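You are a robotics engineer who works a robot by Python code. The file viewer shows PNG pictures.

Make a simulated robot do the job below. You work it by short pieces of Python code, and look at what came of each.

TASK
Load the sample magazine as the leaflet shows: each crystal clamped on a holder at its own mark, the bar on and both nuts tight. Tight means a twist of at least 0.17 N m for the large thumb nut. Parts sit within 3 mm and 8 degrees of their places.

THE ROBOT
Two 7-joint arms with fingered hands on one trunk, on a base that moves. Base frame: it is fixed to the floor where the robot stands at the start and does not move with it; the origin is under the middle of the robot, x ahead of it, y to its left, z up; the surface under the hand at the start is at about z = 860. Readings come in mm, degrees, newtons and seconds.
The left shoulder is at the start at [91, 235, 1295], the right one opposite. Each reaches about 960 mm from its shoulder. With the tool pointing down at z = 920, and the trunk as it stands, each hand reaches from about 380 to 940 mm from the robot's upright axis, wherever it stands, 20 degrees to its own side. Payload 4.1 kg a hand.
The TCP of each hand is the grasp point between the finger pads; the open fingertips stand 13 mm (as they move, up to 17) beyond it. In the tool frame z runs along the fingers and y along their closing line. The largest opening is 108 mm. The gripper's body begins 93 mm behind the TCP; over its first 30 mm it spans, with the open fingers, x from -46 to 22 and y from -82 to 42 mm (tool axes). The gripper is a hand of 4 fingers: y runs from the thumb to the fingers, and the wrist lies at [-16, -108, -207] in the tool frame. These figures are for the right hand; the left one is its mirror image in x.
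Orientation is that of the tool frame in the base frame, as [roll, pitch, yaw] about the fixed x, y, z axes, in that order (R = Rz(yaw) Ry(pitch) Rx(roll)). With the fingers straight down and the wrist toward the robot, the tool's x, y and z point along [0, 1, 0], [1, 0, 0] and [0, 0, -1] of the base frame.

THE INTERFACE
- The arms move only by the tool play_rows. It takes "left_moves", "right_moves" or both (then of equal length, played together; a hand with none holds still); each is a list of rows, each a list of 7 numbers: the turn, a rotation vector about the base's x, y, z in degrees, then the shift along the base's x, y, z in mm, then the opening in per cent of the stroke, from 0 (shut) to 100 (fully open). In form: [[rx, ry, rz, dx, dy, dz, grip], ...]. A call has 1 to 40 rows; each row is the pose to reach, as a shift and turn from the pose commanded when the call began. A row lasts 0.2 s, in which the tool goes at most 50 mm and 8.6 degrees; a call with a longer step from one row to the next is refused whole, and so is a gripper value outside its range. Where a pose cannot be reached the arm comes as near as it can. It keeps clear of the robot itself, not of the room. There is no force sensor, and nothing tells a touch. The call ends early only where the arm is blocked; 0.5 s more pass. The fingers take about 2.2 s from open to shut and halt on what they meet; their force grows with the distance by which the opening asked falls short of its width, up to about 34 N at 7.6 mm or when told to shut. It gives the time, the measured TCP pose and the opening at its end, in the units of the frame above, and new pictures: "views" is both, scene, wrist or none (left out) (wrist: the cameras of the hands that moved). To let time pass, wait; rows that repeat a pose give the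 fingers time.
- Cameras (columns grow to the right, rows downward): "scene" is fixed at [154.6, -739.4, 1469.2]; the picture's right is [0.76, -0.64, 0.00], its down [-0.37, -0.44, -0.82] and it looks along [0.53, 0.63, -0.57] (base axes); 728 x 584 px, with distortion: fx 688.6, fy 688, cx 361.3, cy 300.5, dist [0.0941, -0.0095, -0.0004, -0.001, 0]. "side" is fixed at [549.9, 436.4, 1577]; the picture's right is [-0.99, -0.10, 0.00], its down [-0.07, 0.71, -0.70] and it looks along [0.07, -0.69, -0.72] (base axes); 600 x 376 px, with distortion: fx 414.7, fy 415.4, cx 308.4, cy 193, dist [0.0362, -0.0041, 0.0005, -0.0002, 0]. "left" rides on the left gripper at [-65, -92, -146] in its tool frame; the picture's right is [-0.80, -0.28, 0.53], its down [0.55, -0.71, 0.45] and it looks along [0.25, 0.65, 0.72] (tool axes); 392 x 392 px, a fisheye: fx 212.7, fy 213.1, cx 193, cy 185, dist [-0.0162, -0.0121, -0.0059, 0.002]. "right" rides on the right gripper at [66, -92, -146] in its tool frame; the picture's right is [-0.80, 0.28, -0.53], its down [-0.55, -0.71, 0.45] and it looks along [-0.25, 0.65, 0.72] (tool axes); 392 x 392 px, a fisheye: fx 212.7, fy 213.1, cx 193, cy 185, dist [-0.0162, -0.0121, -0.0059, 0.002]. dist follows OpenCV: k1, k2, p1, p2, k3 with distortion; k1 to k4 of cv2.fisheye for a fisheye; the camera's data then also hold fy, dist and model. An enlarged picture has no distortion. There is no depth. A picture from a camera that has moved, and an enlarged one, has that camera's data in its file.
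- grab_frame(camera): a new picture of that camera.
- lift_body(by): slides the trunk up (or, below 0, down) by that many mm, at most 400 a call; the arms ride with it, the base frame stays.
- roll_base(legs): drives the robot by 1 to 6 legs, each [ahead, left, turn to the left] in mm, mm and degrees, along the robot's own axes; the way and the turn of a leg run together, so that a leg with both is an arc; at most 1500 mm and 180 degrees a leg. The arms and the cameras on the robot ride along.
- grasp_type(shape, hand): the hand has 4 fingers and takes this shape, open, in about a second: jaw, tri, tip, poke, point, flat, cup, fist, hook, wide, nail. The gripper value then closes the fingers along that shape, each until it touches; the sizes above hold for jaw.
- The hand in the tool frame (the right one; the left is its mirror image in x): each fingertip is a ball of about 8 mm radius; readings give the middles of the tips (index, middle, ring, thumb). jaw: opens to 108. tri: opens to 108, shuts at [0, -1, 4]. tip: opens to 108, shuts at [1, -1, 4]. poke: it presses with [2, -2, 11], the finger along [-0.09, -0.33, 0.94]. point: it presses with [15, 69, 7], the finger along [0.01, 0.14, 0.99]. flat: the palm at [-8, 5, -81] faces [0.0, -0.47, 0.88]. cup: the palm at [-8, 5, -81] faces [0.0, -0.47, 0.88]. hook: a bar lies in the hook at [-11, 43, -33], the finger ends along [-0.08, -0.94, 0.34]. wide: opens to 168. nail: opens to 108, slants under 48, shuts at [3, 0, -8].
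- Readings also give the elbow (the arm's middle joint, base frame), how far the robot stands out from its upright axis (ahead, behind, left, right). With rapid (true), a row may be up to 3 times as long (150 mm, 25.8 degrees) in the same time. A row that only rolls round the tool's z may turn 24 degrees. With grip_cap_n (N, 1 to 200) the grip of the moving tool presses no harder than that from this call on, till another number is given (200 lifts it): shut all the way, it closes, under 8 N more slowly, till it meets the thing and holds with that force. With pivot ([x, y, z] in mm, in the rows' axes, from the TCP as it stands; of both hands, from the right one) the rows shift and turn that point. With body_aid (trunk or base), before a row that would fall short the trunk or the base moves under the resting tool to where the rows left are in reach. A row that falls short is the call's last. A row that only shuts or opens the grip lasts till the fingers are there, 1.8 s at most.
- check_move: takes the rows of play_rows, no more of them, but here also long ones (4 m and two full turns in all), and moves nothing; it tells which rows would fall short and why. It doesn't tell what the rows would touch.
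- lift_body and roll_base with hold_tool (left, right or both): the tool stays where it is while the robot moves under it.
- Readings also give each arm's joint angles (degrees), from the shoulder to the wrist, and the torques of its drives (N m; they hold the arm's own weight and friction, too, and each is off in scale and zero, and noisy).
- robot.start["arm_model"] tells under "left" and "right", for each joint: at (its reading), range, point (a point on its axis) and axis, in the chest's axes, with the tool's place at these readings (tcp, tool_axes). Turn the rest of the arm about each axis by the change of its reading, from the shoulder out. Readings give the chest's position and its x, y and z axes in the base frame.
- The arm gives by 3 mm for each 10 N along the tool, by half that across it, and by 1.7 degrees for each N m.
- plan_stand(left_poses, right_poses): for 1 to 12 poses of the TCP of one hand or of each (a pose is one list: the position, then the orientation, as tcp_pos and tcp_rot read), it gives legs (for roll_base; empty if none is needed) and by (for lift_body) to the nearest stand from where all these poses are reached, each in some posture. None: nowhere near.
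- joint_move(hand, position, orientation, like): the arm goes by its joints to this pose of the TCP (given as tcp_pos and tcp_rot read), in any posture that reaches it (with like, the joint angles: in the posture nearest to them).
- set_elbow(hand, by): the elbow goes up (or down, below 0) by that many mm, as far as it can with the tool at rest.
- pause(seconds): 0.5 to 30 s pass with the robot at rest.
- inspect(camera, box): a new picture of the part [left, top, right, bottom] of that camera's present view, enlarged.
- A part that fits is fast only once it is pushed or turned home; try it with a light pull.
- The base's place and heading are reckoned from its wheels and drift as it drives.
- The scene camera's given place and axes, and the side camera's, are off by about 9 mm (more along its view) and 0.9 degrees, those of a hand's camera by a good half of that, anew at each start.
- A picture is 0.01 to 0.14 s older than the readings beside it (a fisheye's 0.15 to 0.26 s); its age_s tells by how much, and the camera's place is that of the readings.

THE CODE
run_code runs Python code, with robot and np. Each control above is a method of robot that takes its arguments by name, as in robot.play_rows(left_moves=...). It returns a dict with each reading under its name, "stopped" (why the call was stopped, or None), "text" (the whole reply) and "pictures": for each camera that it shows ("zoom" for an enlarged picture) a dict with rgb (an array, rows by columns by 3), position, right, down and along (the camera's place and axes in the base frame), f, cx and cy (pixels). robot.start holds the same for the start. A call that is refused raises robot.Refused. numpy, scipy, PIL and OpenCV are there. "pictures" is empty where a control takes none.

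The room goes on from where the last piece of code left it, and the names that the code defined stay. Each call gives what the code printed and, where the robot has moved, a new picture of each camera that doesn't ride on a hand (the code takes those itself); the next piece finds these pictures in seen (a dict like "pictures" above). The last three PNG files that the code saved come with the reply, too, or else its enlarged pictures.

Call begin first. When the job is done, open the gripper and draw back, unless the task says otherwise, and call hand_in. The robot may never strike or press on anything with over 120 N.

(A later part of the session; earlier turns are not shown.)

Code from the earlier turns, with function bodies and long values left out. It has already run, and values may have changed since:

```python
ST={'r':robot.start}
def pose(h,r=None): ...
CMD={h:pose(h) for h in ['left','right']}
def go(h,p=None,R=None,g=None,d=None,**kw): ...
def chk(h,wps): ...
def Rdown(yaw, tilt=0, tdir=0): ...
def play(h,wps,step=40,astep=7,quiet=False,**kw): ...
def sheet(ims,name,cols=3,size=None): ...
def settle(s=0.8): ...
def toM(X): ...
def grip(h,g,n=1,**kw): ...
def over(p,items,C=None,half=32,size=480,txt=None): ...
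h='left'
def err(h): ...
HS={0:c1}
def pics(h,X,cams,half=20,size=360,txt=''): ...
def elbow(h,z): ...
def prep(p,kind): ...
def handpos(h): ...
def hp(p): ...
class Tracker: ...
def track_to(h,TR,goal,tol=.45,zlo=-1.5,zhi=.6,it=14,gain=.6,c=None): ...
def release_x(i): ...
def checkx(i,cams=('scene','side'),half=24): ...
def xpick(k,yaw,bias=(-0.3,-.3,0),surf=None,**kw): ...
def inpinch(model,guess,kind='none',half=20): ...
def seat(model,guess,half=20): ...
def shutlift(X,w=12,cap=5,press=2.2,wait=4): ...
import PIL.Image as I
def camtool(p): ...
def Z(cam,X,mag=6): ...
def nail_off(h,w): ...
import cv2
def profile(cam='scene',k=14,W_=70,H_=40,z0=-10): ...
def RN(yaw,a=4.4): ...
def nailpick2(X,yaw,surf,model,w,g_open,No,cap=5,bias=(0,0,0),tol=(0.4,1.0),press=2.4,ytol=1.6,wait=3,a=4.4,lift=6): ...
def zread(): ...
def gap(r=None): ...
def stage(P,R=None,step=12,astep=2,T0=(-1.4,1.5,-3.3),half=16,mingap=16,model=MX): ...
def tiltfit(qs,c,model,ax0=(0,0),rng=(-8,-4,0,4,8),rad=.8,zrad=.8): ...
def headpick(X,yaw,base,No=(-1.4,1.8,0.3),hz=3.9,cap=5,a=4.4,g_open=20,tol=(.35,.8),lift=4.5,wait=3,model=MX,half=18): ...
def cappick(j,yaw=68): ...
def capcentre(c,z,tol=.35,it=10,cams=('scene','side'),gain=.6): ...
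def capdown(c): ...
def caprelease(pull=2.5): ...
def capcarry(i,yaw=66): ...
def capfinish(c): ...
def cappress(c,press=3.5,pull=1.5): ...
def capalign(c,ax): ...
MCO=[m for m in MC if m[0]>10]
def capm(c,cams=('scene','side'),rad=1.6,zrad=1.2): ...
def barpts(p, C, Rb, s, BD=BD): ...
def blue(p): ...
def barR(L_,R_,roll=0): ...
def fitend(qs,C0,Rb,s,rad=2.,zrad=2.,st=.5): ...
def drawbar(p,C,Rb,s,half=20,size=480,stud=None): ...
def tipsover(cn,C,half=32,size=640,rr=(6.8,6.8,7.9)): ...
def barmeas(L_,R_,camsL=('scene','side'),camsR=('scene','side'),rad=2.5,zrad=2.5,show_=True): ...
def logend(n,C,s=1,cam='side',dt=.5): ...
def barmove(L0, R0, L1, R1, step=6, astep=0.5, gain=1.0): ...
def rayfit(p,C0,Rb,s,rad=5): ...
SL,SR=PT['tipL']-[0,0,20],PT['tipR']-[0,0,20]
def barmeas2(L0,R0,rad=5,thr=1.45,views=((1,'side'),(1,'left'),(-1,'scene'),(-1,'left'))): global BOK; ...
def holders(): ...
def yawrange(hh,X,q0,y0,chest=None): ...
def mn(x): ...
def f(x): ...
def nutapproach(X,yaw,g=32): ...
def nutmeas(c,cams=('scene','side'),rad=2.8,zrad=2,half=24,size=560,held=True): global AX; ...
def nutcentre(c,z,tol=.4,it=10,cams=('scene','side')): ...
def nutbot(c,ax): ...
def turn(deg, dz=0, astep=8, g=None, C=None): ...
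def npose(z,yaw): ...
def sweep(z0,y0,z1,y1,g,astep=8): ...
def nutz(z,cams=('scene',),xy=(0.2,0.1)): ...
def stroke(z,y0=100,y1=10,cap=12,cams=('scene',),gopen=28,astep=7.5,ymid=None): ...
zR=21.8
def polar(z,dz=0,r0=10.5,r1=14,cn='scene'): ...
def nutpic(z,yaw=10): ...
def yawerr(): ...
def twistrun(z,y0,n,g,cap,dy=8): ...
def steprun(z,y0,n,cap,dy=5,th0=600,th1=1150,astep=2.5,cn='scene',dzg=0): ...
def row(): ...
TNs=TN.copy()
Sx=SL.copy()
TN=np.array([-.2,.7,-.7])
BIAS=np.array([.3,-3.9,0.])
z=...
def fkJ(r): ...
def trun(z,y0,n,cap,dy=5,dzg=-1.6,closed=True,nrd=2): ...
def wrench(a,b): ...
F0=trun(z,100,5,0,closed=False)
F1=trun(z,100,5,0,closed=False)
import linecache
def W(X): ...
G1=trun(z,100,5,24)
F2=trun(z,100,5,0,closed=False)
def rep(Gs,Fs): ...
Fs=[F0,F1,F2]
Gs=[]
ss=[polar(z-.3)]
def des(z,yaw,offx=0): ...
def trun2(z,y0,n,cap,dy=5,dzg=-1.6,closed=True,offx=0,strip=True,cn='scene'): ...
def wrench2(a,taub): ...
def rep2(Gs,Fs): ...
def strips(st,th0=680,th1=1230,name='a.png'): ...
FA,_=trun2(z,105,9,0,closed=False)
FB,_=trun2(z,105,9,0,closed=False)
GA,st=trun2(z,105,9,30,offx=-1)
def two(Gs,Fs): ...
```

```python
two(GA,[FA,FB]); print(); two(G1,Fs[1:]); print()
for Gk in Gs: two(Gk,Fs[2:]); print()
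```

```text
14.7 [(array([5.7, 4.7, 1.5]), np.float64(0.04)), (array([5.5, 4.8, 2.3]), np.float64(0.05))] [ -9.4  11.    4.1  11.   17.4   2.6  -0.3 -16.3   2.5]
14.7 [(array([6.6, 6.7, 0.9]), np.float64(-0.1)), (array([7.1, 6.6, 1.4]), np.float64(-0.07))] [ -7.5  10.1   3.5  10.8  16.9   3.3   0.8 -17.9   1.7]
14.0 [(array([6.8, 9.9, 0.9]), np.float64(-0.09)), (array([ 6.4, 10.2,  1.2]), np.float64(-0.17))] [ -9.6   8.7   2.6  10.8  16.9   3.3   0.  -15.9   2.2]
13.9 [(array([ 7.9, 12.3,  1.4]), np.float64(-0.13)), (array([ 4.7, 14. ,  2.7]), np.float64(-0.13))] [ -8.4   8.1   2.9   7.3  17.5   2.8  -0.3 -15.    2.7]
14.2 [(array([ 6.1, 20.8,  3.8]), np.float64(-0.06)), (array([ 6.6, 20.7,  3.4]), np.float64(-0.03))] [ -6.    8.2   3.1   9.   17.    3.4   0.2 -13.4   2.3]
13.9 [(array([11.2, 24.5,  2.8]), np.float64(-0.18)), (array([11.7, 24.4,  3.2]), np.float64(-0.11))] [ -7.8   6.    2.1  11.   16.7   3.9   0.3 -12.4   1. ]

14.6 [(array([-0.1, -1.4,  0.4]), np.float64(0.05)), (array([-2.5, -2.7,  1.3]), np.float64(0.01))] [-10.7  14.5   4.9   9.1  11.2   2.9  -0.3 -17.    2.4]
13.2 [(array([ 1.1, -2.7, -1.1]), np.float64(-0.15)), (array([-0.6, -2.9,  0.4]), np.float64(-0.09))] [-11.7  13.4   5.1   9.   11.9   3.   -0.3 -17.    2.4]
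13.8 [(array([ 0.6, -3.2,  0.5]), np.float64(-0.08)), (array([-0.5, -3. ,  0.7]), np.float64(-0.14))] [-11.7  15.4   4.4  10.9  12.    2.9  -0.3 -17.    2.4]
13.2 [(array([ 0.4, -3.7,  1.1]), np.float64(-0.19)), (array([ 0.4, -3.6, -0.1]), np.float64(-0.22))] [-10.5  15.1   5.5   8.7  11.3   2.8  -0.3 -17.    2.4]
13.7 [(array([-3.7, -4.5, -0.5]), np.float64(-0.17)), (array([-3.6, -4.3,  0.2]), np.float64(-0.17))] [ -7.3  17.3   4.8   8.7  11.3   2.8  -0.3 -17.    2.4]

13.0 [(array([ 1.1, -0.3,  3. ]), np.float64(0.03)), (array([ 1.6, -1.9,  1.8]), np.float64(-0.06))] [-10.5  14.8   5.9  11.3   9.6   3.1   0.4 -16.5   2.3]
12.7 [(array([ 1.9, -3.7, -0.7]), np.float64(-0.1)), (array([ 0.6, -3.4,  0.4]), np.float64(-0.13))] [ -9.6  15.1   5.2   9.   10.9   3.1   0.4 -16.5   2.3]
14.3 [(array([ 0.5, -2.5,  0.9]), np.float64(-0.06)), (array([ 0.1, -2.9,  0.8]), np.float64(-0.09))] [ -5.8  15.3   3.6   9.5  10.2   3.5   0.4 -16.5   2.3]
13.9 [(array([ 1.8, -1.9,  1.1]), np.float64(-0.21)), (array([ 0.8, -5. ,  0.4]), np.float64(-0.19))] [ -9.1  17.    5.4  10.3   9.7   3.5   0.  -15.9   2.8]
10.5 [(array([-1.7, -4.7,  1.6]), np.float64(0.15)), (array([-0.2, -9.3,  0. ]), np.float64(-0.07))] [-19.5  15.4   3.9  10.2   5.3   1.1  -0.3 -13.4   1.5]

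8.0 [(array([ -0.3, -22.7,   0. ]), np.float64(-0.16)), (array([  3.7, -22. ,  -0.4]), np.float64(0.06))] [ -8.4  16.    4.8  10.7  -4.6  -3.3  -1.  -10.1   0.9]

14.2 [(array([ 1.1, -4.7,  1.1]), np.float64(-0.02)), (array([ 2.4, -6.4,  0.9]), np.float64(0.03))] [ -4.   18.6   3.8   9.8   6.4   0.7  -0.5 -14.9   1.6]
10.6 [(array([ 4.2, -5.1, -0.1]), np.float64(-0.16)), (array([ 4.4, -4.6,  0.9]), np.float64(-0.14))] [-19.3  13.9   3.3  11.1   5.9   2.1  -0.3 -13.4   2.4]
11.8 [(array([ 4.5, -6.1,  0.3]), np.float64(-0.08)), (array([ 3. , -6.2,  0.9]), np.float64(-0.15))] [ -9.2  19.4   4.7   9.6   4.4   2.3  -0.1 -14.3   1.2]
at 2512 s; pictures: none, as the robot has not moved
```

```python
OFF=np.array([2.,-1.,0])
def des(z,yaw,off=None):
    Rr=Rdown(yaw); return Sx+[0,0,z]-Rr.apply(np.array(TN)-(OFF if off is None else off)),Rr
def trun3(z,y0,n,g,cap=200,dy=5,dzg=-1.6,cn='scene',fb=0.):
    grip(h,28); yn=np.degrees(np.arctan2(*CMD[h][1].apply([1,0,0])[[1,0]]))
    if abs(yn-y0-3)>1: sweep(z+dzg,yn,z+dzg,y0+3,28)
    c=-np.array(BIAS,float)*.3
    for it in range(5):
        Pd,Rr=des(z+dzg,y0); play(h,[(Pd+c,Rr,28)],quiet=True); settle(.5); e=(pose(h)[0]+fkJ(ST['r'])[0]*0)-Pd
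        if np.hypot(*e[:2])<.9 and abs(e[2])<.9: break
        c-=e*.7
    st=[polar(z-.3,cn=cn)]; grip(h,g,grip_cap_n=cap); settle(.8); e=pose(h)[0]-Pd
    print('closed',ST['r'][h+'_opening'],np.round(e,1),np.round(c,1),np.array(ST['r'][h+'_fingertips'])[[0,1,3],:2].ravel())
    out=[]
    for k in range(n):
        Pd,Rr=des(z+dzg,y0-dy*(k+1)); r=play(h,[(Pd+c,Rr,g)],astep=8.5,quiet=True); r2=settle(.5); e=pose(h)[0]-Pd
        out.append(dict(r=r2,tau=np.mean([x['left_joint torques'] for x in (r,r2)],0),taus=[x['left_joint torques'] for x in (r,r2)],e=np.round(e,1),c=np.round(c,1),ye=yawerr(),op=r2[h+'_opening'],q=np.array(r2['left_joint angles']),tips=np.array(r2[h+'_fingertips'])[[0,1,3]],yaw=y0-dy*(k+1)))
        st.append(polar(z-.3,cn=cn)); c[:2]-=fb*e[:2]
        if np.hypot(*e[:2])>4.5 or out[-1]['op']<8.5: break
    grip(h,28); settle(.5); st.append(polar(z-.3,cn=cn))
    return out,st
GB,st=trun3(z,105,9,11); rep2(GB,[FA,FB]); strips(st); print(err(h))
```

```text
closed 16.9 [ 0.4  0.  -1.2] [ 2.1 -0.3  0.7] [ -9.7  15.    9.6  13.4  -0.5 -15.6]
100 17.2 [ 0.1 -0.2 -1. ] [ 2.1 -0.3] ye 0.43/0.27 F [2.8 0.2 2.1] Tz [-0.13 -0.11] [-10.4  16.8   9.6  13.4  -0.5 -15.6]
 95 17.1 [ 0.6  1.4 -0.5] [ 2.1 -0.3] ye 0.24/0.17 F [ 3.9 -1.   1.1] Tz [-0.07 -0.06] [ -9.1  15.5   8.3  12.5   0.1 -17.1]
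 90 16.5 [-0.9  2.8 -0.5] [ 2.1 -0.3] ye 0.47/0.15 F [ 2.6 -2.6  0.9] Tz [-0.06 -0.07] [ -9.9  16.    9.   12.3   0.  -16.3]
 85 16.8 [-0.7  2.8 -0.7] [ 2.1 -0.3] ye 0.44/0.21 F [ 4.4 -3.1  0. ] Tz [-0.13 -0.2 ] [ -9.5  16.1   9.   12.3   0.  -16.3]
 80 17.3 [-0.8  2.6 -0.6] [ 2.1 -0.3] ye 0.43/0.20 F [ 4.2 -2.6  1.7] Tz [-0.23 -0.18] [ -8.8  17.4   9.   12.3  -0.2 -16.9]
 75 16.8 [-0.5  3.4 -0.8] [ 2.1 -0.3] ye 0.56/0.39 F [ 2.9 -4.1 -0.8] Tz [-0.29 -0.27] [-10.1  16.4   9.   12.   -0.4 -16. ]
 70 16.2 [ 1.   5.1 -1.1] [ 2.1 -0.3] ye 0.49/0.20 F [ 0.6 -4.4  2.1] Tz [-0.03 -0.05] [-10.1  16.4   8.7  11.4  -0.4 -16. ]
[-1.38  0.56  0.15]
at 2529 s; pictures: scene, side, a.png
```

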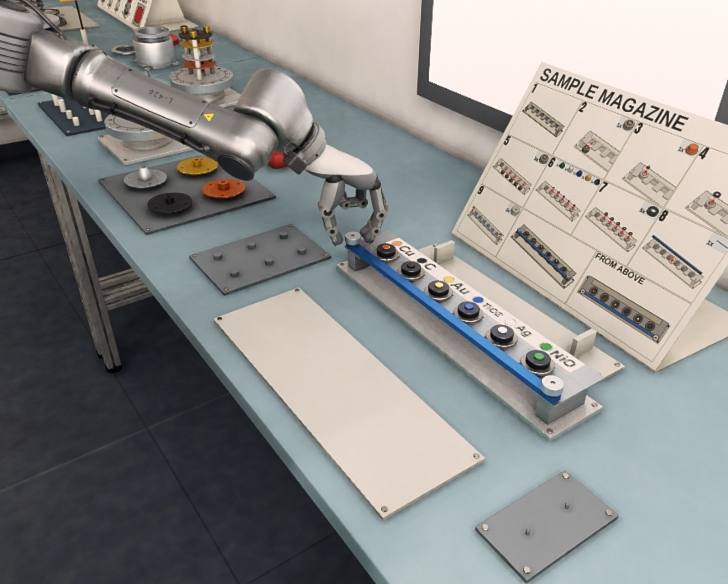

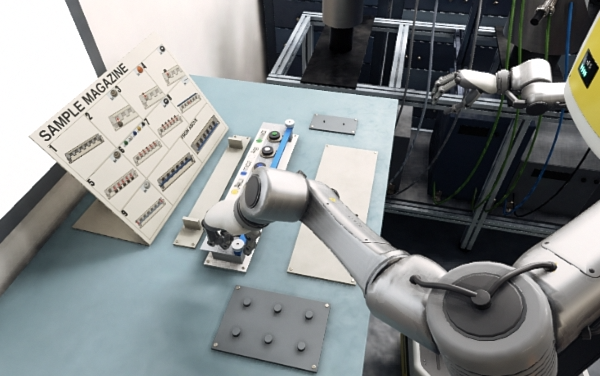

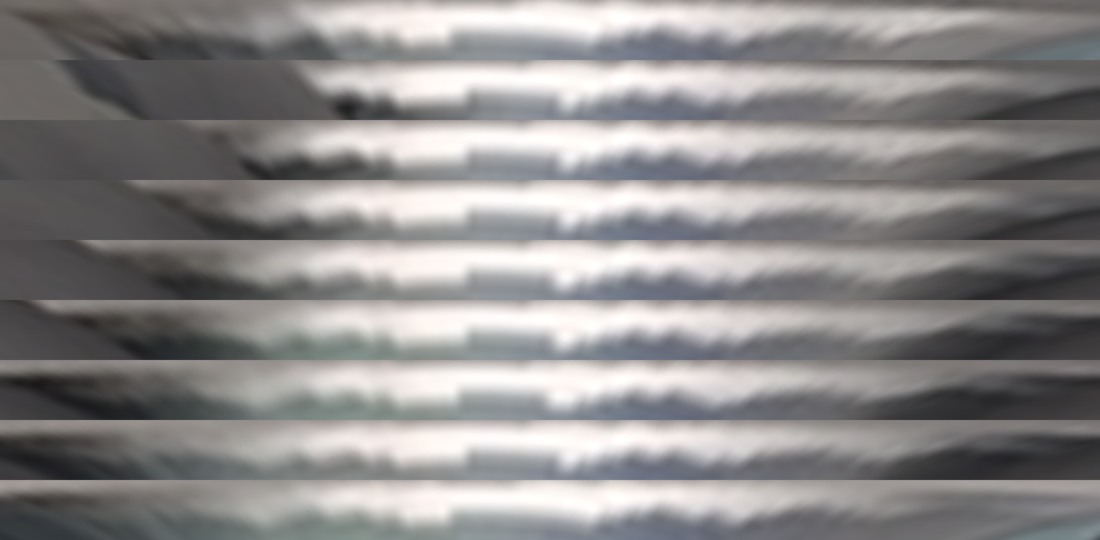

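```python
GC,st=trun3(z,105,9,8,fb=.4); rep2(GC,[FA,FB]); strips(st); print(err(h))
```

```text
closed 15.1 [-0.5 -1.4 -0.7] [ 1.  -1.2 -1. ] [ -8.8  15.2  11.5  15.5   0.3 -15.7]
100 15.0 [-0.   0.7 -0.5] [ 1.  -1.2] ye 0.50/0.27 F [ 0.9 -2.   0.1] Tz [-0.26 -0.24] [ -8.7  15.1   8.7  15.1   0.1 -16.1]
 95 14.8 [-0.5 -1.1 -0.8] [ 1.  -1.4] ye 0.54/0.17 F [ 1.9 -1.9  0.2] Tz [-0.31 -0.3 ] [-10.3  15.2  10.1  15.3   0.1 -16.1]
 90 15.1 [-1.8  0.4 -0. ] [ 1.2 -1. ] ye 0.49/0.15 F [ 4.7 -0.5 -2.3] Tz [-0.37 -0.37] [-10.7  12.7   9.8  14.8   0.1 -16.1]
 85 14.9 [-0.7  1.  -1.9] [ 1.9 -1.1] ye 0.23/0.21 F [ 4.9 -2.4 -1.2] Tz [-0.1  -0.17] [-11.1  15.2  10.1  13.1   0.1 -16.1]
 80 14.5 [ 0.4  0.6 -0.6] [ 2.1 -1.5] ye 0.36/0.20 F [ 4.6 -4.2 -0.3] Tz [-0.22 -0.17] [ -9.4  15.3  10.   11.4   0.4 -17.1]
 75 14.2 [-0.5  1.6 -1.4] [ 2.  -1.8] ye 0.75/0.39 F [ 4.2 -4.1 -1.3] Tz [-0.24 -0.22] [-10.2  14.8  10.2  11.8   0.4 -17.1]
 70 14.4 [-0.6  1.4 -1.3] [ 2.2 -2.4] ye 0.65/0.20 F [ 3.1 -3.6 -0. ] Tz [-0.22 -0.24] [ -9.   15.4  10.2  11.8   0.4 -17.1]
 65 13.9 [ 1.5  3.6 -1.3] [ 2.4 -2.9] ye 0.51/0.24 F [ 1.5 -8.2 -1. ] Tz [-0.09 -0.09] [-10.2  16.5   9.2  10.6   0.4 -17.1]
 60 13.7 [ 1.2  0.6 -1. ] [ 1.8 -4.4] ye 0.41/0.24 F [ 0.6 -8.8 -1.8] Tz [-0.06 -0.05] [ -8.5  15.7   9.2  10.6   0.4 -17.1]
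[-1.    0.35 -0.21]
at 2551 s; pictures: scene, side, a.png
```

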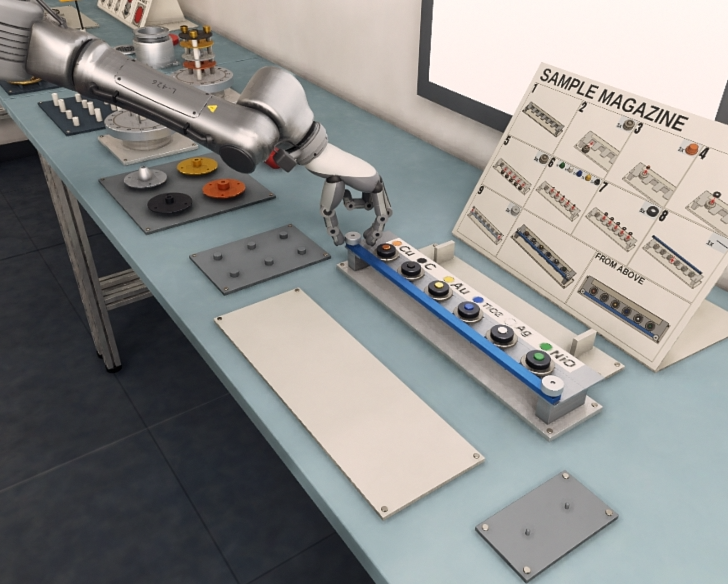

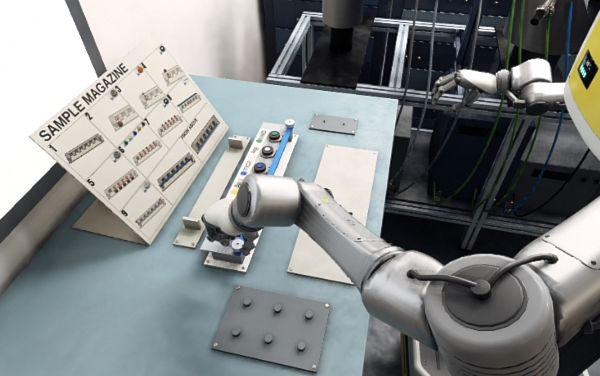

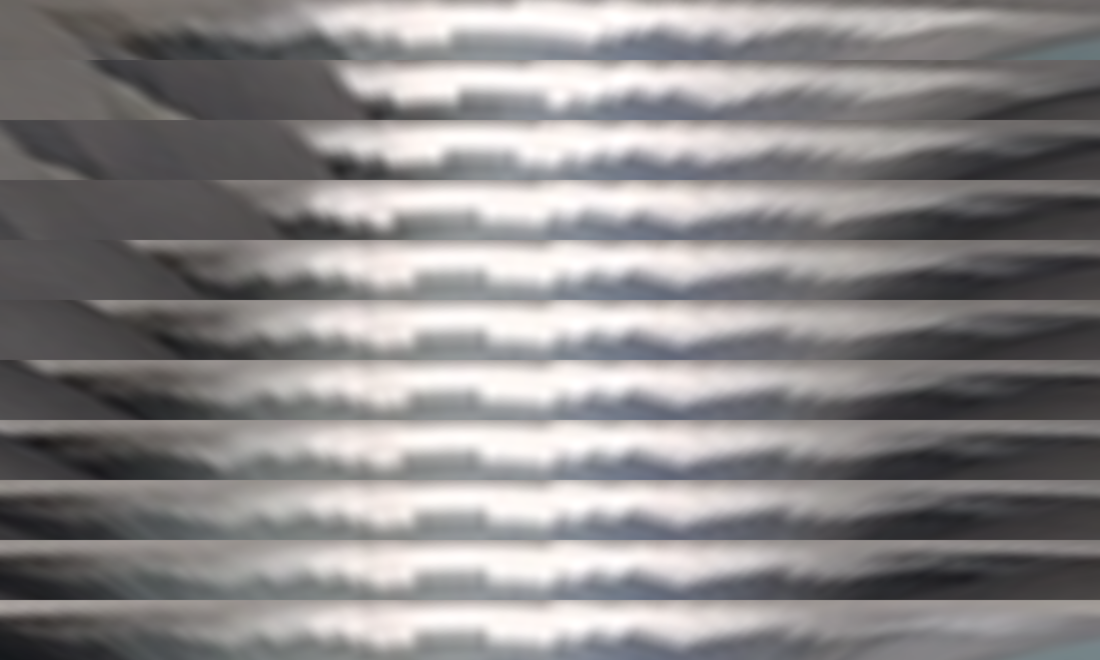

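```python
print(TNs,TN,zR)
zL=z
play(h,[(*npose(z+12,60),28),(*npose(z+55,60),28)],step=12,quiet=True); settle(.5); print(err(h),ST['r'][h+'_fingertips'])
Sx=SR.copy(); TN=TNs.copy(); BIAS=np.array([-1.2,-1.8,0]); z=zR
print(chk(h,[(*npose(z+55,60),28),(*npose(z+10,60),28),(*npose(z,88),28),(*npose(z,45),28)]))
play(h,[(*npose(z+55,60),28)],step=25,quiet=True); settle(.5); print(err(h),ST['r'][h+'_elbow'],ST['r'][h+'_joint angles'])
elbow(h,1190)
play(h,[(*npose(z+16,66),28)],step=10,quiet=True); settle(.5); print(err(h))
sheet(pics(h,SR+[0,0,22],('scene','side','left'),half=45,size=480),'a.png')
```

```text
[-0.2  0.7 -0.7] [-0.2  0.7 -0.7] 21.8
[-0.75  0.8  -0.12] [[-9.2, 22.9, 3.5], [8.9, 21.9, 4.1], [26.6, -7.4, -60.2], [0.6, -24.0, 3.3]]
every row is in reach
left fingertips at the last pose, as now bent (base frame): [[713.0, -455.0, 922.0], [725.0, -441.0, 921.0], [717.0, -407.0, 986.0], [687.0, -415.0, 923.0]]
[-4.   -1.2   0.15] [475.3, -52.5, 1216.5] [76.4, 7.2, -80.2, 72.7, 43.3, -59.5, 62.8]
elbow [471.0, -53.2, 1195.8] [73.2, 5.9, -75.1, 72.1, 40.4, -62.4, 59.0] None
[-1.85 -1.24 -2.75]
at 2560 s; pictures: scene, side, a.png
```

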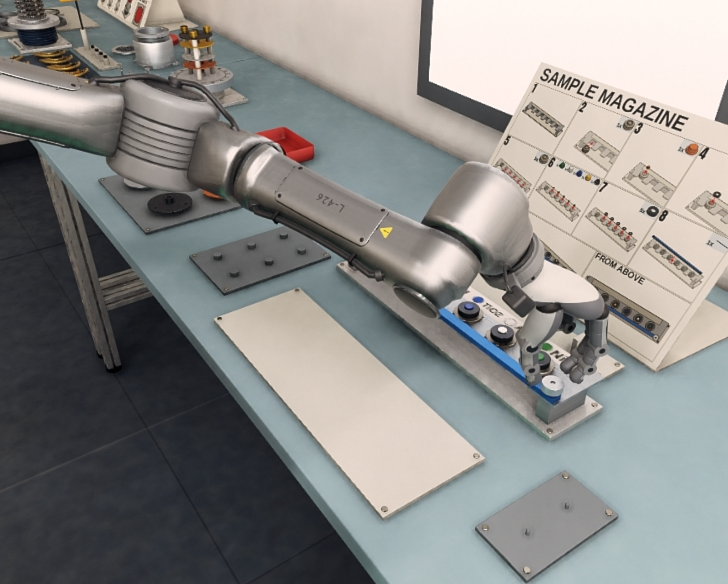

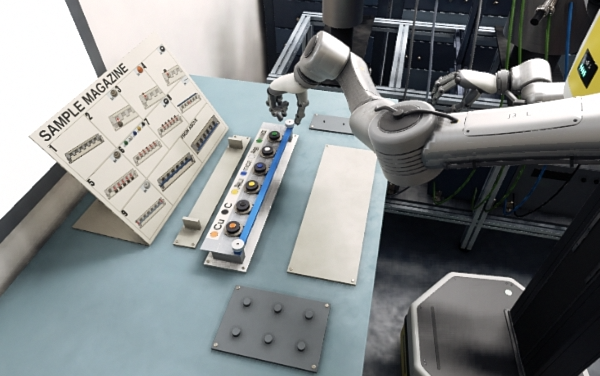

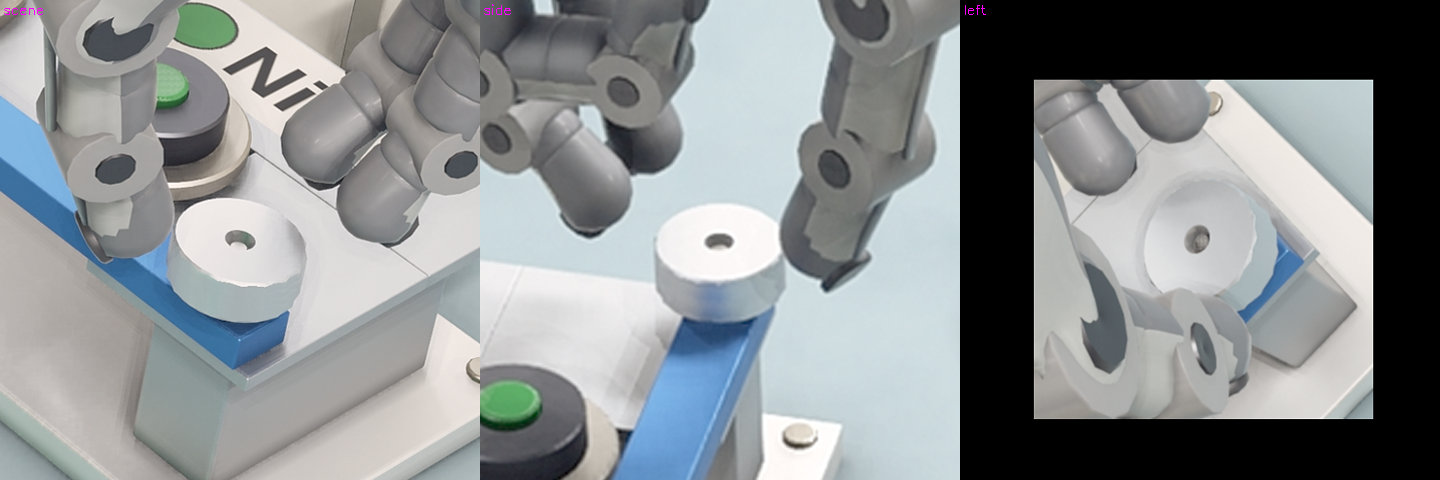

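```python
OFF=np.array([.5,-.5,0])
play(h,[(*npose(z+6,75),28),(*npose(z,75),28)],step=5,quiet=True); settle(.5); print(err(h),ST['r'][h+'_fingertips'])
FC,_=trun2(z,84,7,0,closed=False,offx=OFF); FD,_=trun2(z,84,7,0,closed=False,offx=OFF); rep2(FD,[FC])
GD,st=trun3(z,84,2,13,fb=.4); rep2(GD,[FC,FD]); strips(st,600,1150); print(err(h))
```

```text
[-1.58  0.75 -1.15] [[-9.2, 22.9, 3.5], [8.9, 21.9, 4.1], [26.6, -7.4, -60.2], [0.6, -24.0, 3.3]]
 79 29.4 [-0.3  0.5  0.6] [ 1.4 -0.2] ye 0.04/0.29 F [ 0.1 -0.  -0.1] Tz [0.01] [ -9.2  22.9   8.9  21.9   0.6 -24. ]
 74 29.4 [-0.4  0.9  1.9] [ 1.6 -0.5] ye 0.28/-0.04 F [-0.3  0.4  0.2] Tz [0.] [ -9.2  22.9   8.9  21.9   0.6 -24. ]
 69 29.4 [-0.5 -1.5  0.4] [ 1.9 -1.1] ye 0.45/0.48 F [ 0.3 -0.1 -0.2] Tz [0.01] [ -9.2  22.9   8.9  21.9   0.6 -24. ]
 64 29.4 [ 0.8  1.3 -0.5] [ 2.2 -0.2] ye 0.13/0.08 F [ 0.1 -0.1 -0.5] Tz [-0.03] [ -9.2  22.9   8.9  21.9   0.6 -24. ]
 59 29.4 [ 0.2 -0.5 -0.2] [ 1.7 -1. ] ye 0.36/0.36 F [ 0.5 -0.  -0.7] Tz [0.05] [ -9.2  22.9   8.9  21.9   0.6 -24. ]
 54 29.4 [ 0.4 -0.4 -1. ] [ 1.6 -0.7] ye 0.04/0.02 F [ 0.7 -0.5 -0.7] Tz [0.02] [ -9.2  22.9   8.9  21.9   0.6 -24. ]
 49 29.4 [ 0.3 -0.3  0.9] [ 1.4 -0.4] ye 0.26/0.00 F [ 0.4 -0.5 -0.7] Tz [-0.] [ -9.2  22.9   8.9  21.9   0.6 -24. ]
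closed 18.3 [-0.5  0.7 -0.5] [ 1.1 -0.6 -0.3] [-10.2  15.8   8.4  13.5  -0.1 -17. ]
 79 17.5 [-0.8  0.6 -0.5] [ 1.1 -0.6] ye 0.42/0.16 F [ 3.1 -1.  -0.8] Tz [-0.03 -0.04] [ -8.6  16.3   8.9  13.6  -0.1 -17. ]
 74 18.2 [ 0.3  0.4 -0.4] [ 1.4 -0.8] ye 0.31/0.12 F [ 4.1 -4.9  0.7] Tz [-0.04 -0.04] [ -9.8  16.2  10.1  13.7  -0.5 -17. ]
[-1.58  1.05  0.07]
at 2596 s; pictures: scene, side, a.png
```

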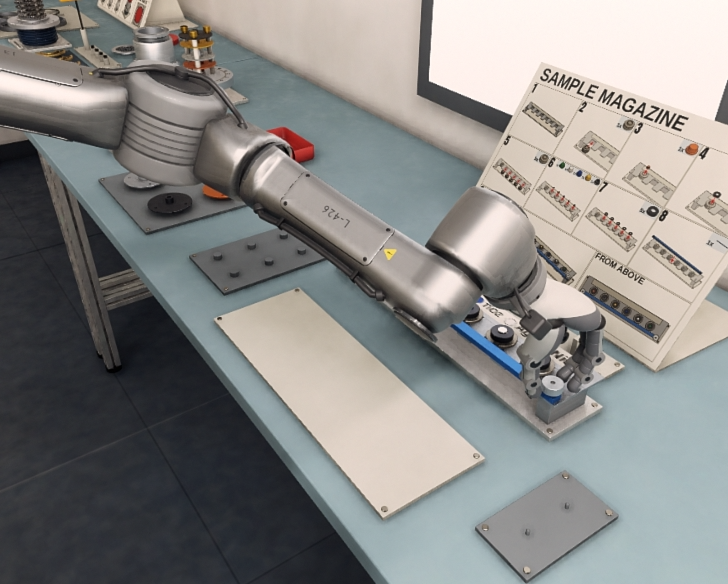

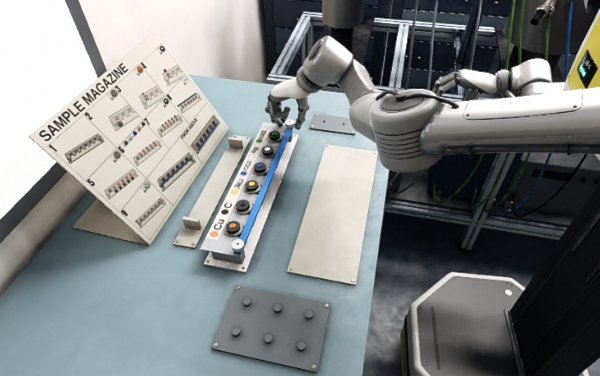

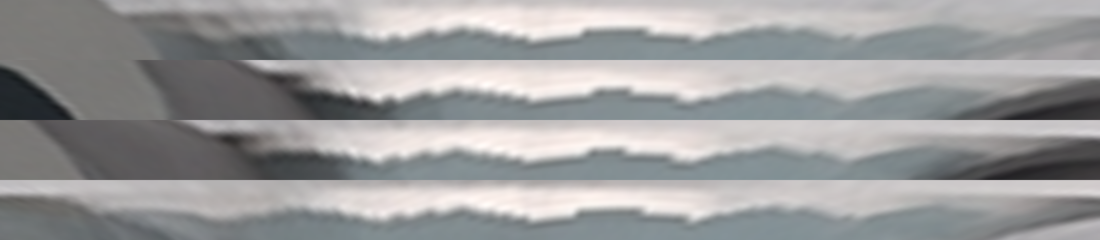

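```python
OFF=np.array([-1.8,-1.2,0])
GE,st=trun3(z,84,7,8,fb=.4); rep2(GE,[FC,FD]); strips(st,600,1150); print(err(h))
```

```text
closed 15.4 [-1.5 -2.3 -0. ] [ 1.4 -0.7 -0. ] [ -9.9  10.5  12.5  16.8  -0.3 -16.7]
 79 15.7 [-2.2 -4.6 -0.6] [ 1.4 -0.7] ye 0.40/0.16 F [ 3.4  4.2 -0.9] Tz [-0.06 -0.07] [ -7.8  10.7  14.2  17.1  -0.4 -14.9]
[-1.32  0.05 -0.21]
at 2607 s; pictures: scene, side, a.png
```

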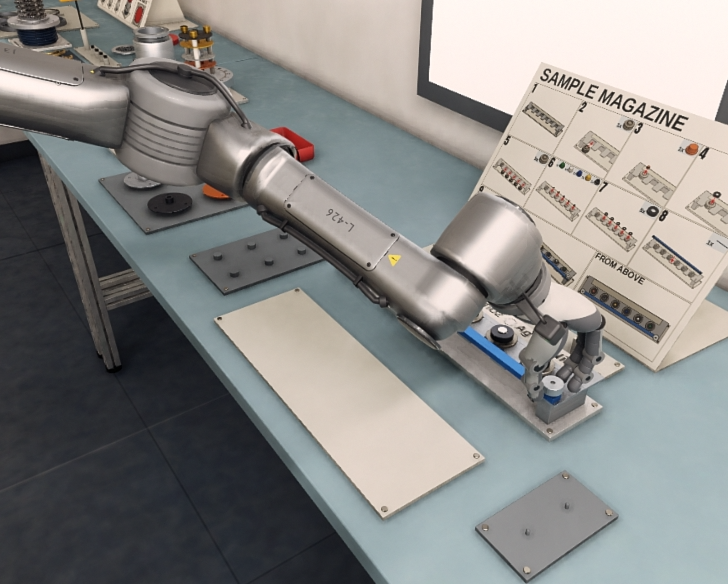

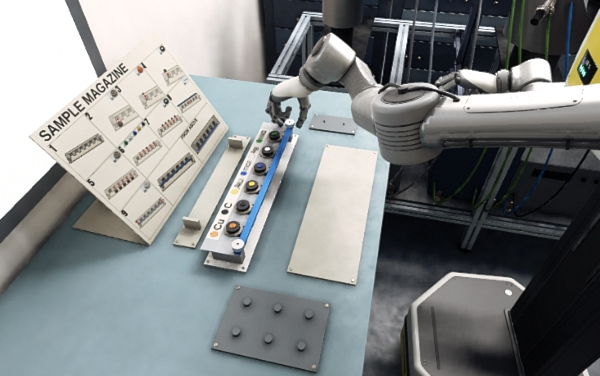

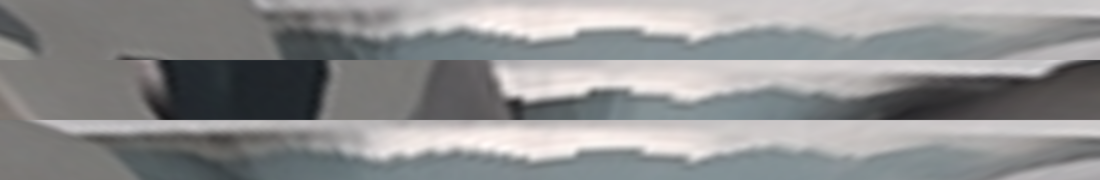

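```python
OFF=np.array([-.1,-1.0,0])
GE,st=trun3(z,84,7,8,fb=.4); rep2(GE,[FC,FD]); strips(st,600,1150); print(err(h))
```

```text
closed 14.4 [-0.4  0.8  0.2] [ 1.1 -0.1  0.7] [-10.6  15.9  10.3  15.    0.4 -16.1]
 79 14.4 [-0.4  0.6 -0. ] [ 1.1 -0.1] ye 0.13/0.16 F [ 3.4  0.2 -1.6] Tz [-0.04 -0.05] [-10.6  13.8  11.3  14.1   0.1 -15.7]
 74 15.1 [-0.2  0.2  0. ] [ 1.2 -0.4] ye 0.64/0.12 F [ 4.9  1.8 -0.4] Tz [-0.19 -0.19] [ -8.4  15.3  11.3  14.4   0.1 -15.7]
 69 15.2 [-0.4 -1.5  0.5] [ 1.3 -0.4] ye 0.84/0.47 F [4.8 1.1 0.3] Tz [-0.29 -0.3 ] [ -8.1  14.7  11.5  14.7   0.1 -15.7]
 64 14.9 [ 1.  -0.5 -0. ] [1.4 0.2] ye 0.99/0.10 F [ 5.4  1.  -2.1] Tz [-0.26 -0.23] [ -9.1  14.3   9.4  13.    0.2 -17.6]
 59 14.5 [ 2.   2.4 -0.6] [1.1 0.4] ye 0.56/0.36 F [ 2.4 -2.5 -1.9] Tz [-0.13 -0.18] [ -9.3  16.1  10.2  12.    0.2 -17.6]
 54 15.0 [ 0.9  1.2 -0.1] [ 0.3 -0.6] ye 0.17/0.03 F [-1.3 -5.4 -0.5] Tz [-0.11 -0.13] [ -9.9  16.   10.2  12.    0.  -15.9]
 49 14.9 [ 0.9  1.2 -0. ] [-0.1 -1.1] ye 0.59/0.13 F [-0.5 -5.6  0.4] Tz [-0.16 -0.16] [ -9.9  16.   10.2  12.    0.  -15.9]
[ 0.01  0.22 -1.09]
at 2623 s; pictures: scene, side, a.png
```

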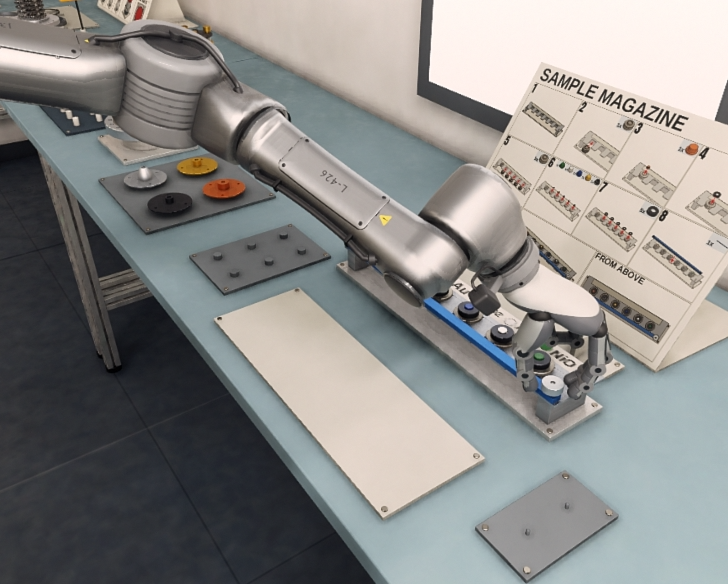

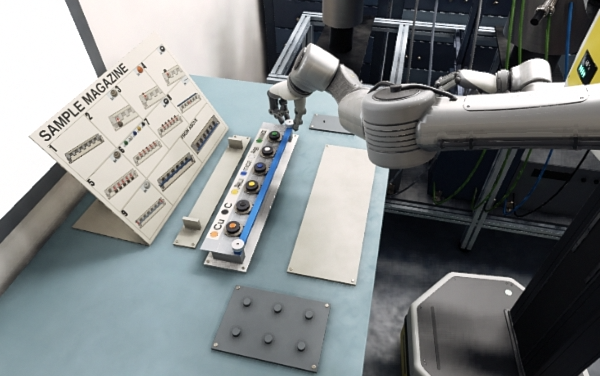

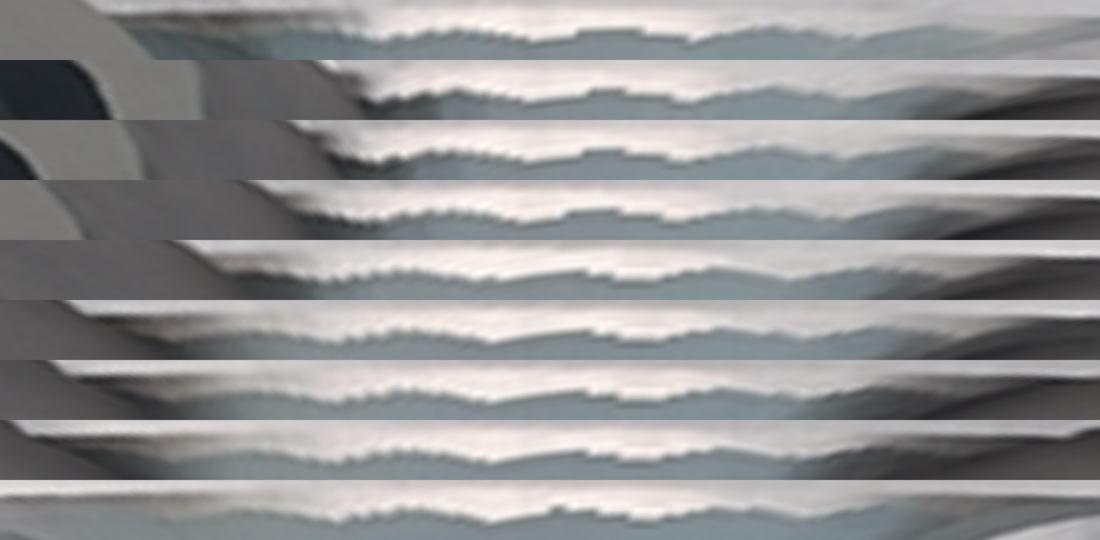

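```python
print(ST['r'][h+'_opening'],err(h))
go(h,d=[0,0,14],step=7,quiet=True); go(h,d=[0,0,45],step=15,quiet=True); settle(.5); print(err(h),ST['r'][h+'_fingertips'])
print(chk(h,[(np.array([660,-250,1030.]),Rdown(65),28),(np.array([600,130,1050.]),Rdown(75),28)]))
play(h,[(np.array([660,-250,1030.]),Rdown(65),28)],step=30,quiet=True); elbow(h,1200)
play(h,[(np.array([600,130,1050.]),Rdown(75),28)],step=30,quiet=True); elbow(h,1200); grip(h,100); r=settle(1)
print(r['left_tcp_pos'],r['left_elbow'],r['left_joint angles'])
```

```text
30.0 [ 0.01  0.22 -1.09]
[0.31 0.72 0.12] [[-10.5, 22.0, 4.5], [9.1, 22.8, 4.3], [26.7, -7.8, -60.3], [0.4, -23.0, 2.6]]
every row is in reach
left fingertips at the last pose, as now bent (base frame): [[618.0, 115.0, 1046.0], [624.0, 133.0, 1046.0], [598.0, 159.0, 1110.0], [577.0, 137.0, 1047.0]]
elbow [459.8, 135.4, 1203.2] [65.5, 33.4, -69.9, 109.1, 39.0, -74.8, 65.4] None
elbow [221.0, 371.4, 1203.7] [23.2, 71.7, -27.4, 127.4, 52.2, -66.4, 40.2] None
[598.6, 130.0, 1048.3] [221.8, 373.0, 1206.2] [23.4, 71.7, -27.7, 127.4, 52.1, -66.4, 40.3]
at 2636 s; pictures: scene, side
```

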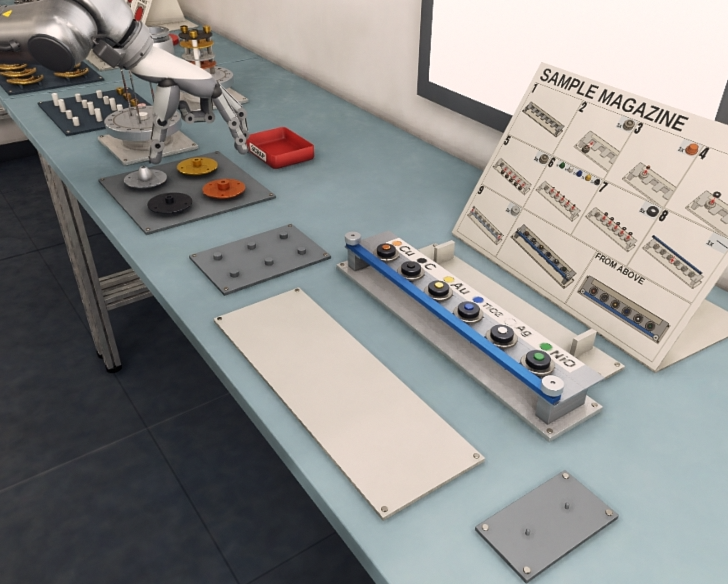

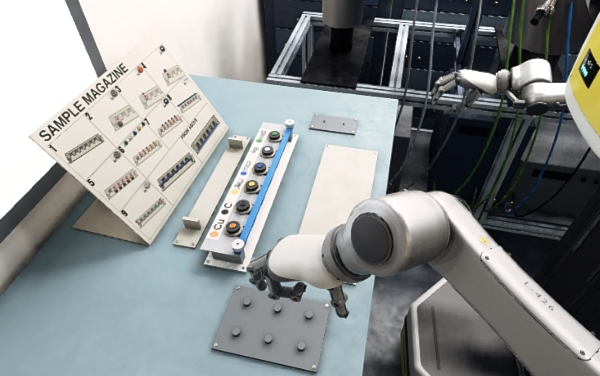

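```python
ims=holders(); _=barmeas(SL+[0,0,7.5],SR+[0,0,7.5],rad=1.5,zrad=1.5)
for S_ in (SL,SR):
    Sx=S_.copy(); print('nut',nutz(22.0,cams=('scene','side'))[:2])
ims+=[over(Z('scene',S_+[0,0,14]),[],C=S_+[0,0,14],half=28,size=240,txt='nut') for S_ in (SL,SR)]
sheet(ims,'a.png',cols=4,size=330)
I.fromarray(robot.inspect(camera='scene',box=[330,200,630,441])['pictures']['zoom']['rgb']).save('b.png')
I.fromarray(robot.inspect(camera='scene',box=[450,130,728,360])['pictures']['zoom']['rgb']).save('c.png')
```

```text
0 cap mag [-14.7  154.45  13.36] [-0.23 -0.06] 1.76
1 cap mag [-14.82  93.27  13.13] [-0.81 -0.8 ] 1.74
2 cap mag [-14.74  31.06  13.05] [-0.82 -0.88] 1.74
3 cap mag [-14.8  -30.68  13.12] [-0.4  -0.02] 1.75
4 cap mag [-14.68 -92.99  13.12] [-0.26  0.06] 1.77
5 cap mag [ -14.69 -154.26   12.92] [-0.5   0.17] 1.81
  end 1 [-42.83 201.31   7.53] 0.9
  end -1 [ -43.2  -200.32    6.73] 0.94
nut (np.float64(22.1), np.float64(1.776545684035257))
nut (np.float64(21.82), np.float64(1.9085337072587467))
at 2636 s; pictures: a.png, b.png, c.png
```

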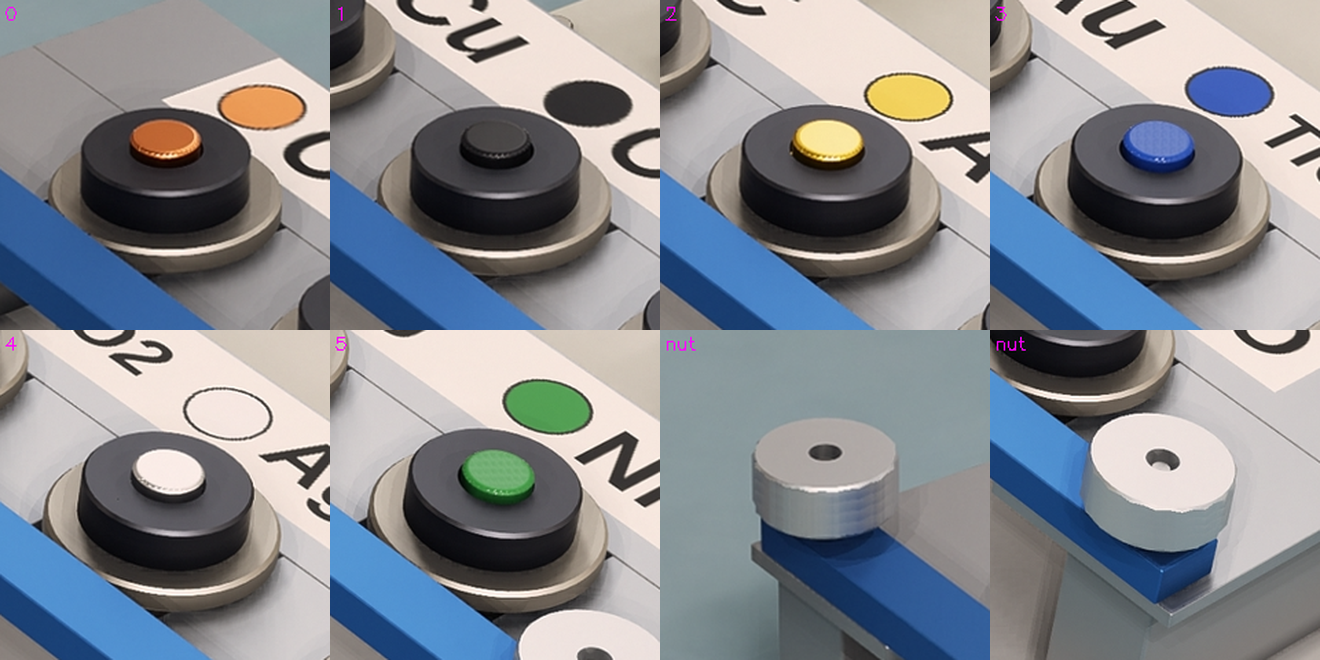

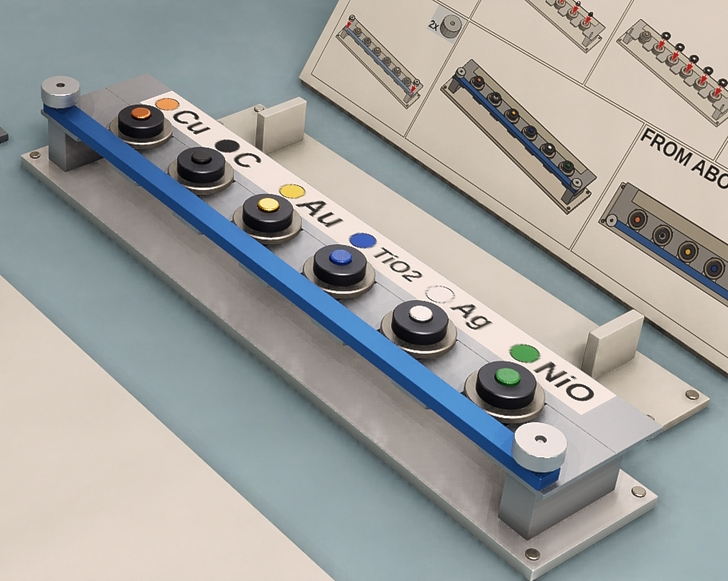

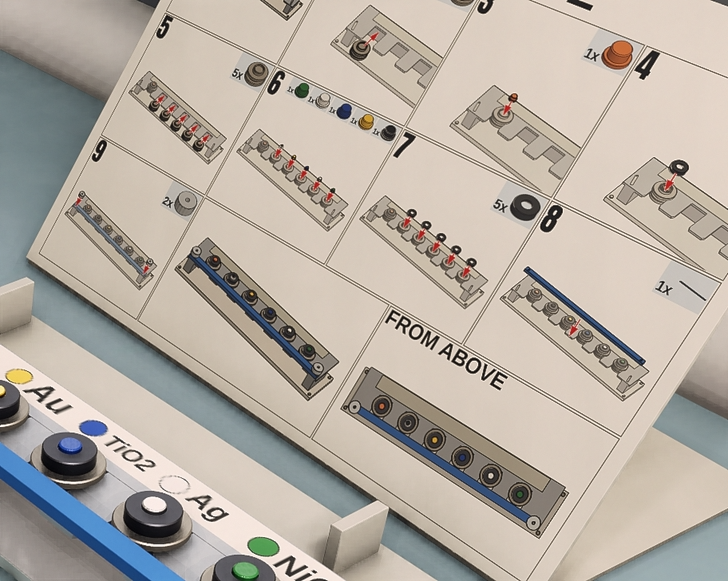

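```python
ims=[]
for cn in('scene','side'):
    for k in (3,4,5):
        C_=HS[k]+[0,0,4]; ims.append(over(Z(cn,C_),[],C=C_,half=17,size=480,txt=cn+str(k)))
sheet(ims,'a.png',cols=3)
print(HS[5],toM(HS[5]),MCO)
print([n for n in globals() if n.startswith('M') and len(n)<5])
```

```text
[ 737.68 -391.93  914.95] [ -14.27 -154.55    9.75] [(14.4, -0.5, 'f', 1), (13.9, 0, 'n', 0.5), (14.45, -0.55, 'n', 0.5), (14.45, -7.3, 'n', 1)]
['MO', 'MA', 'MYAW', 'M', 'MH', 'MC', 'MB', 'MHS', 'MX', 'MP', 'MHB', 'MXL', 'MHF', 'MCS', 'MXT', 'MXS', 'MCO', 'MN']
at 2636 s; pictures: a.png
```

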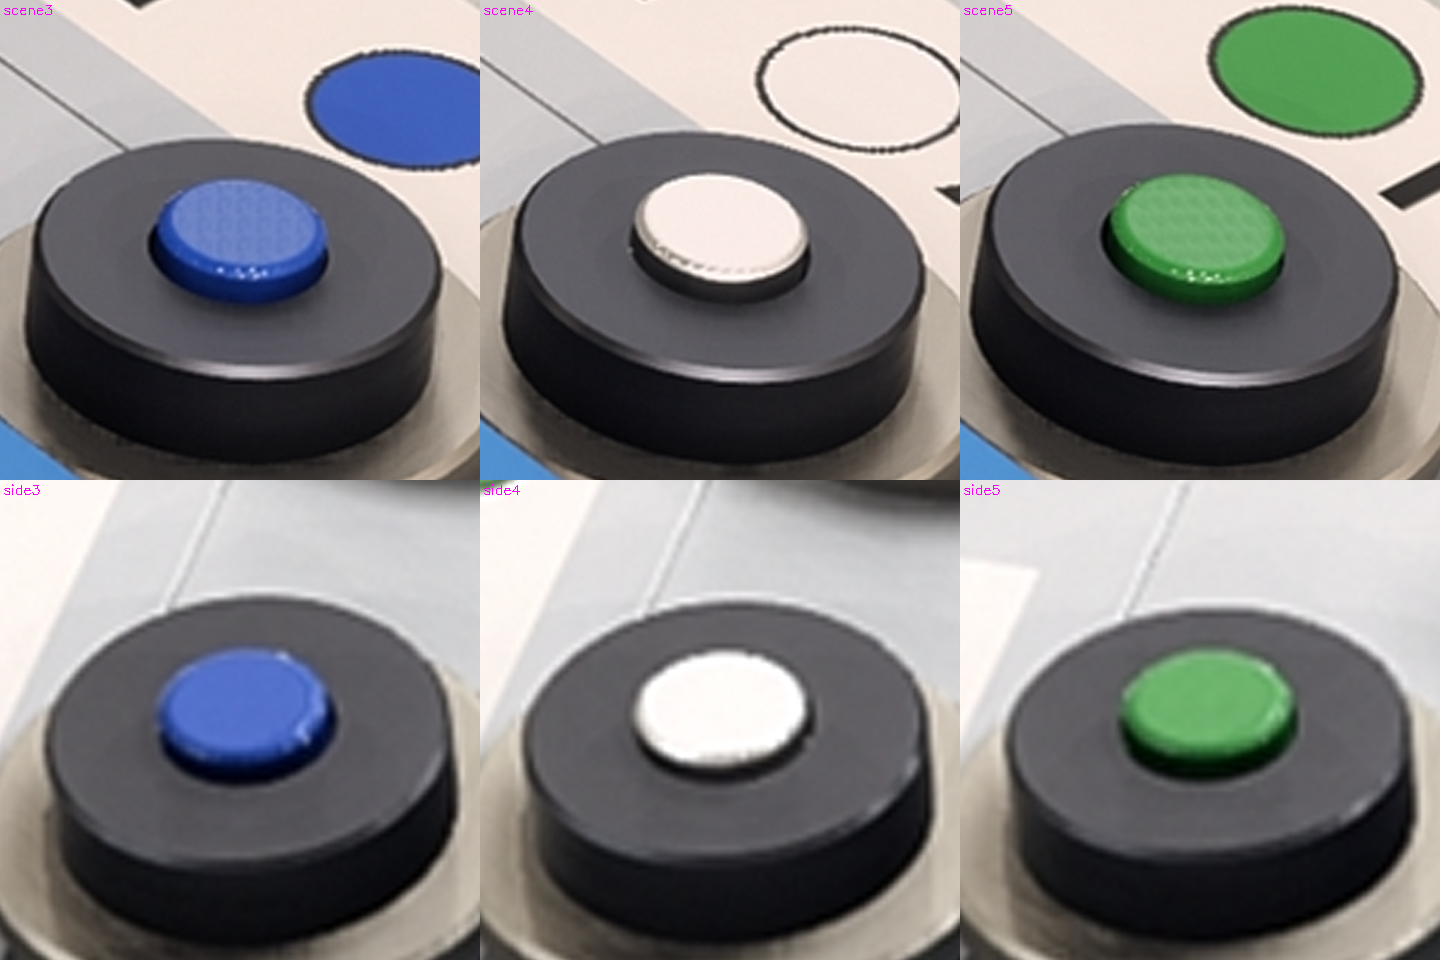

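Request:
hand_in()

```text
Handed in.
```

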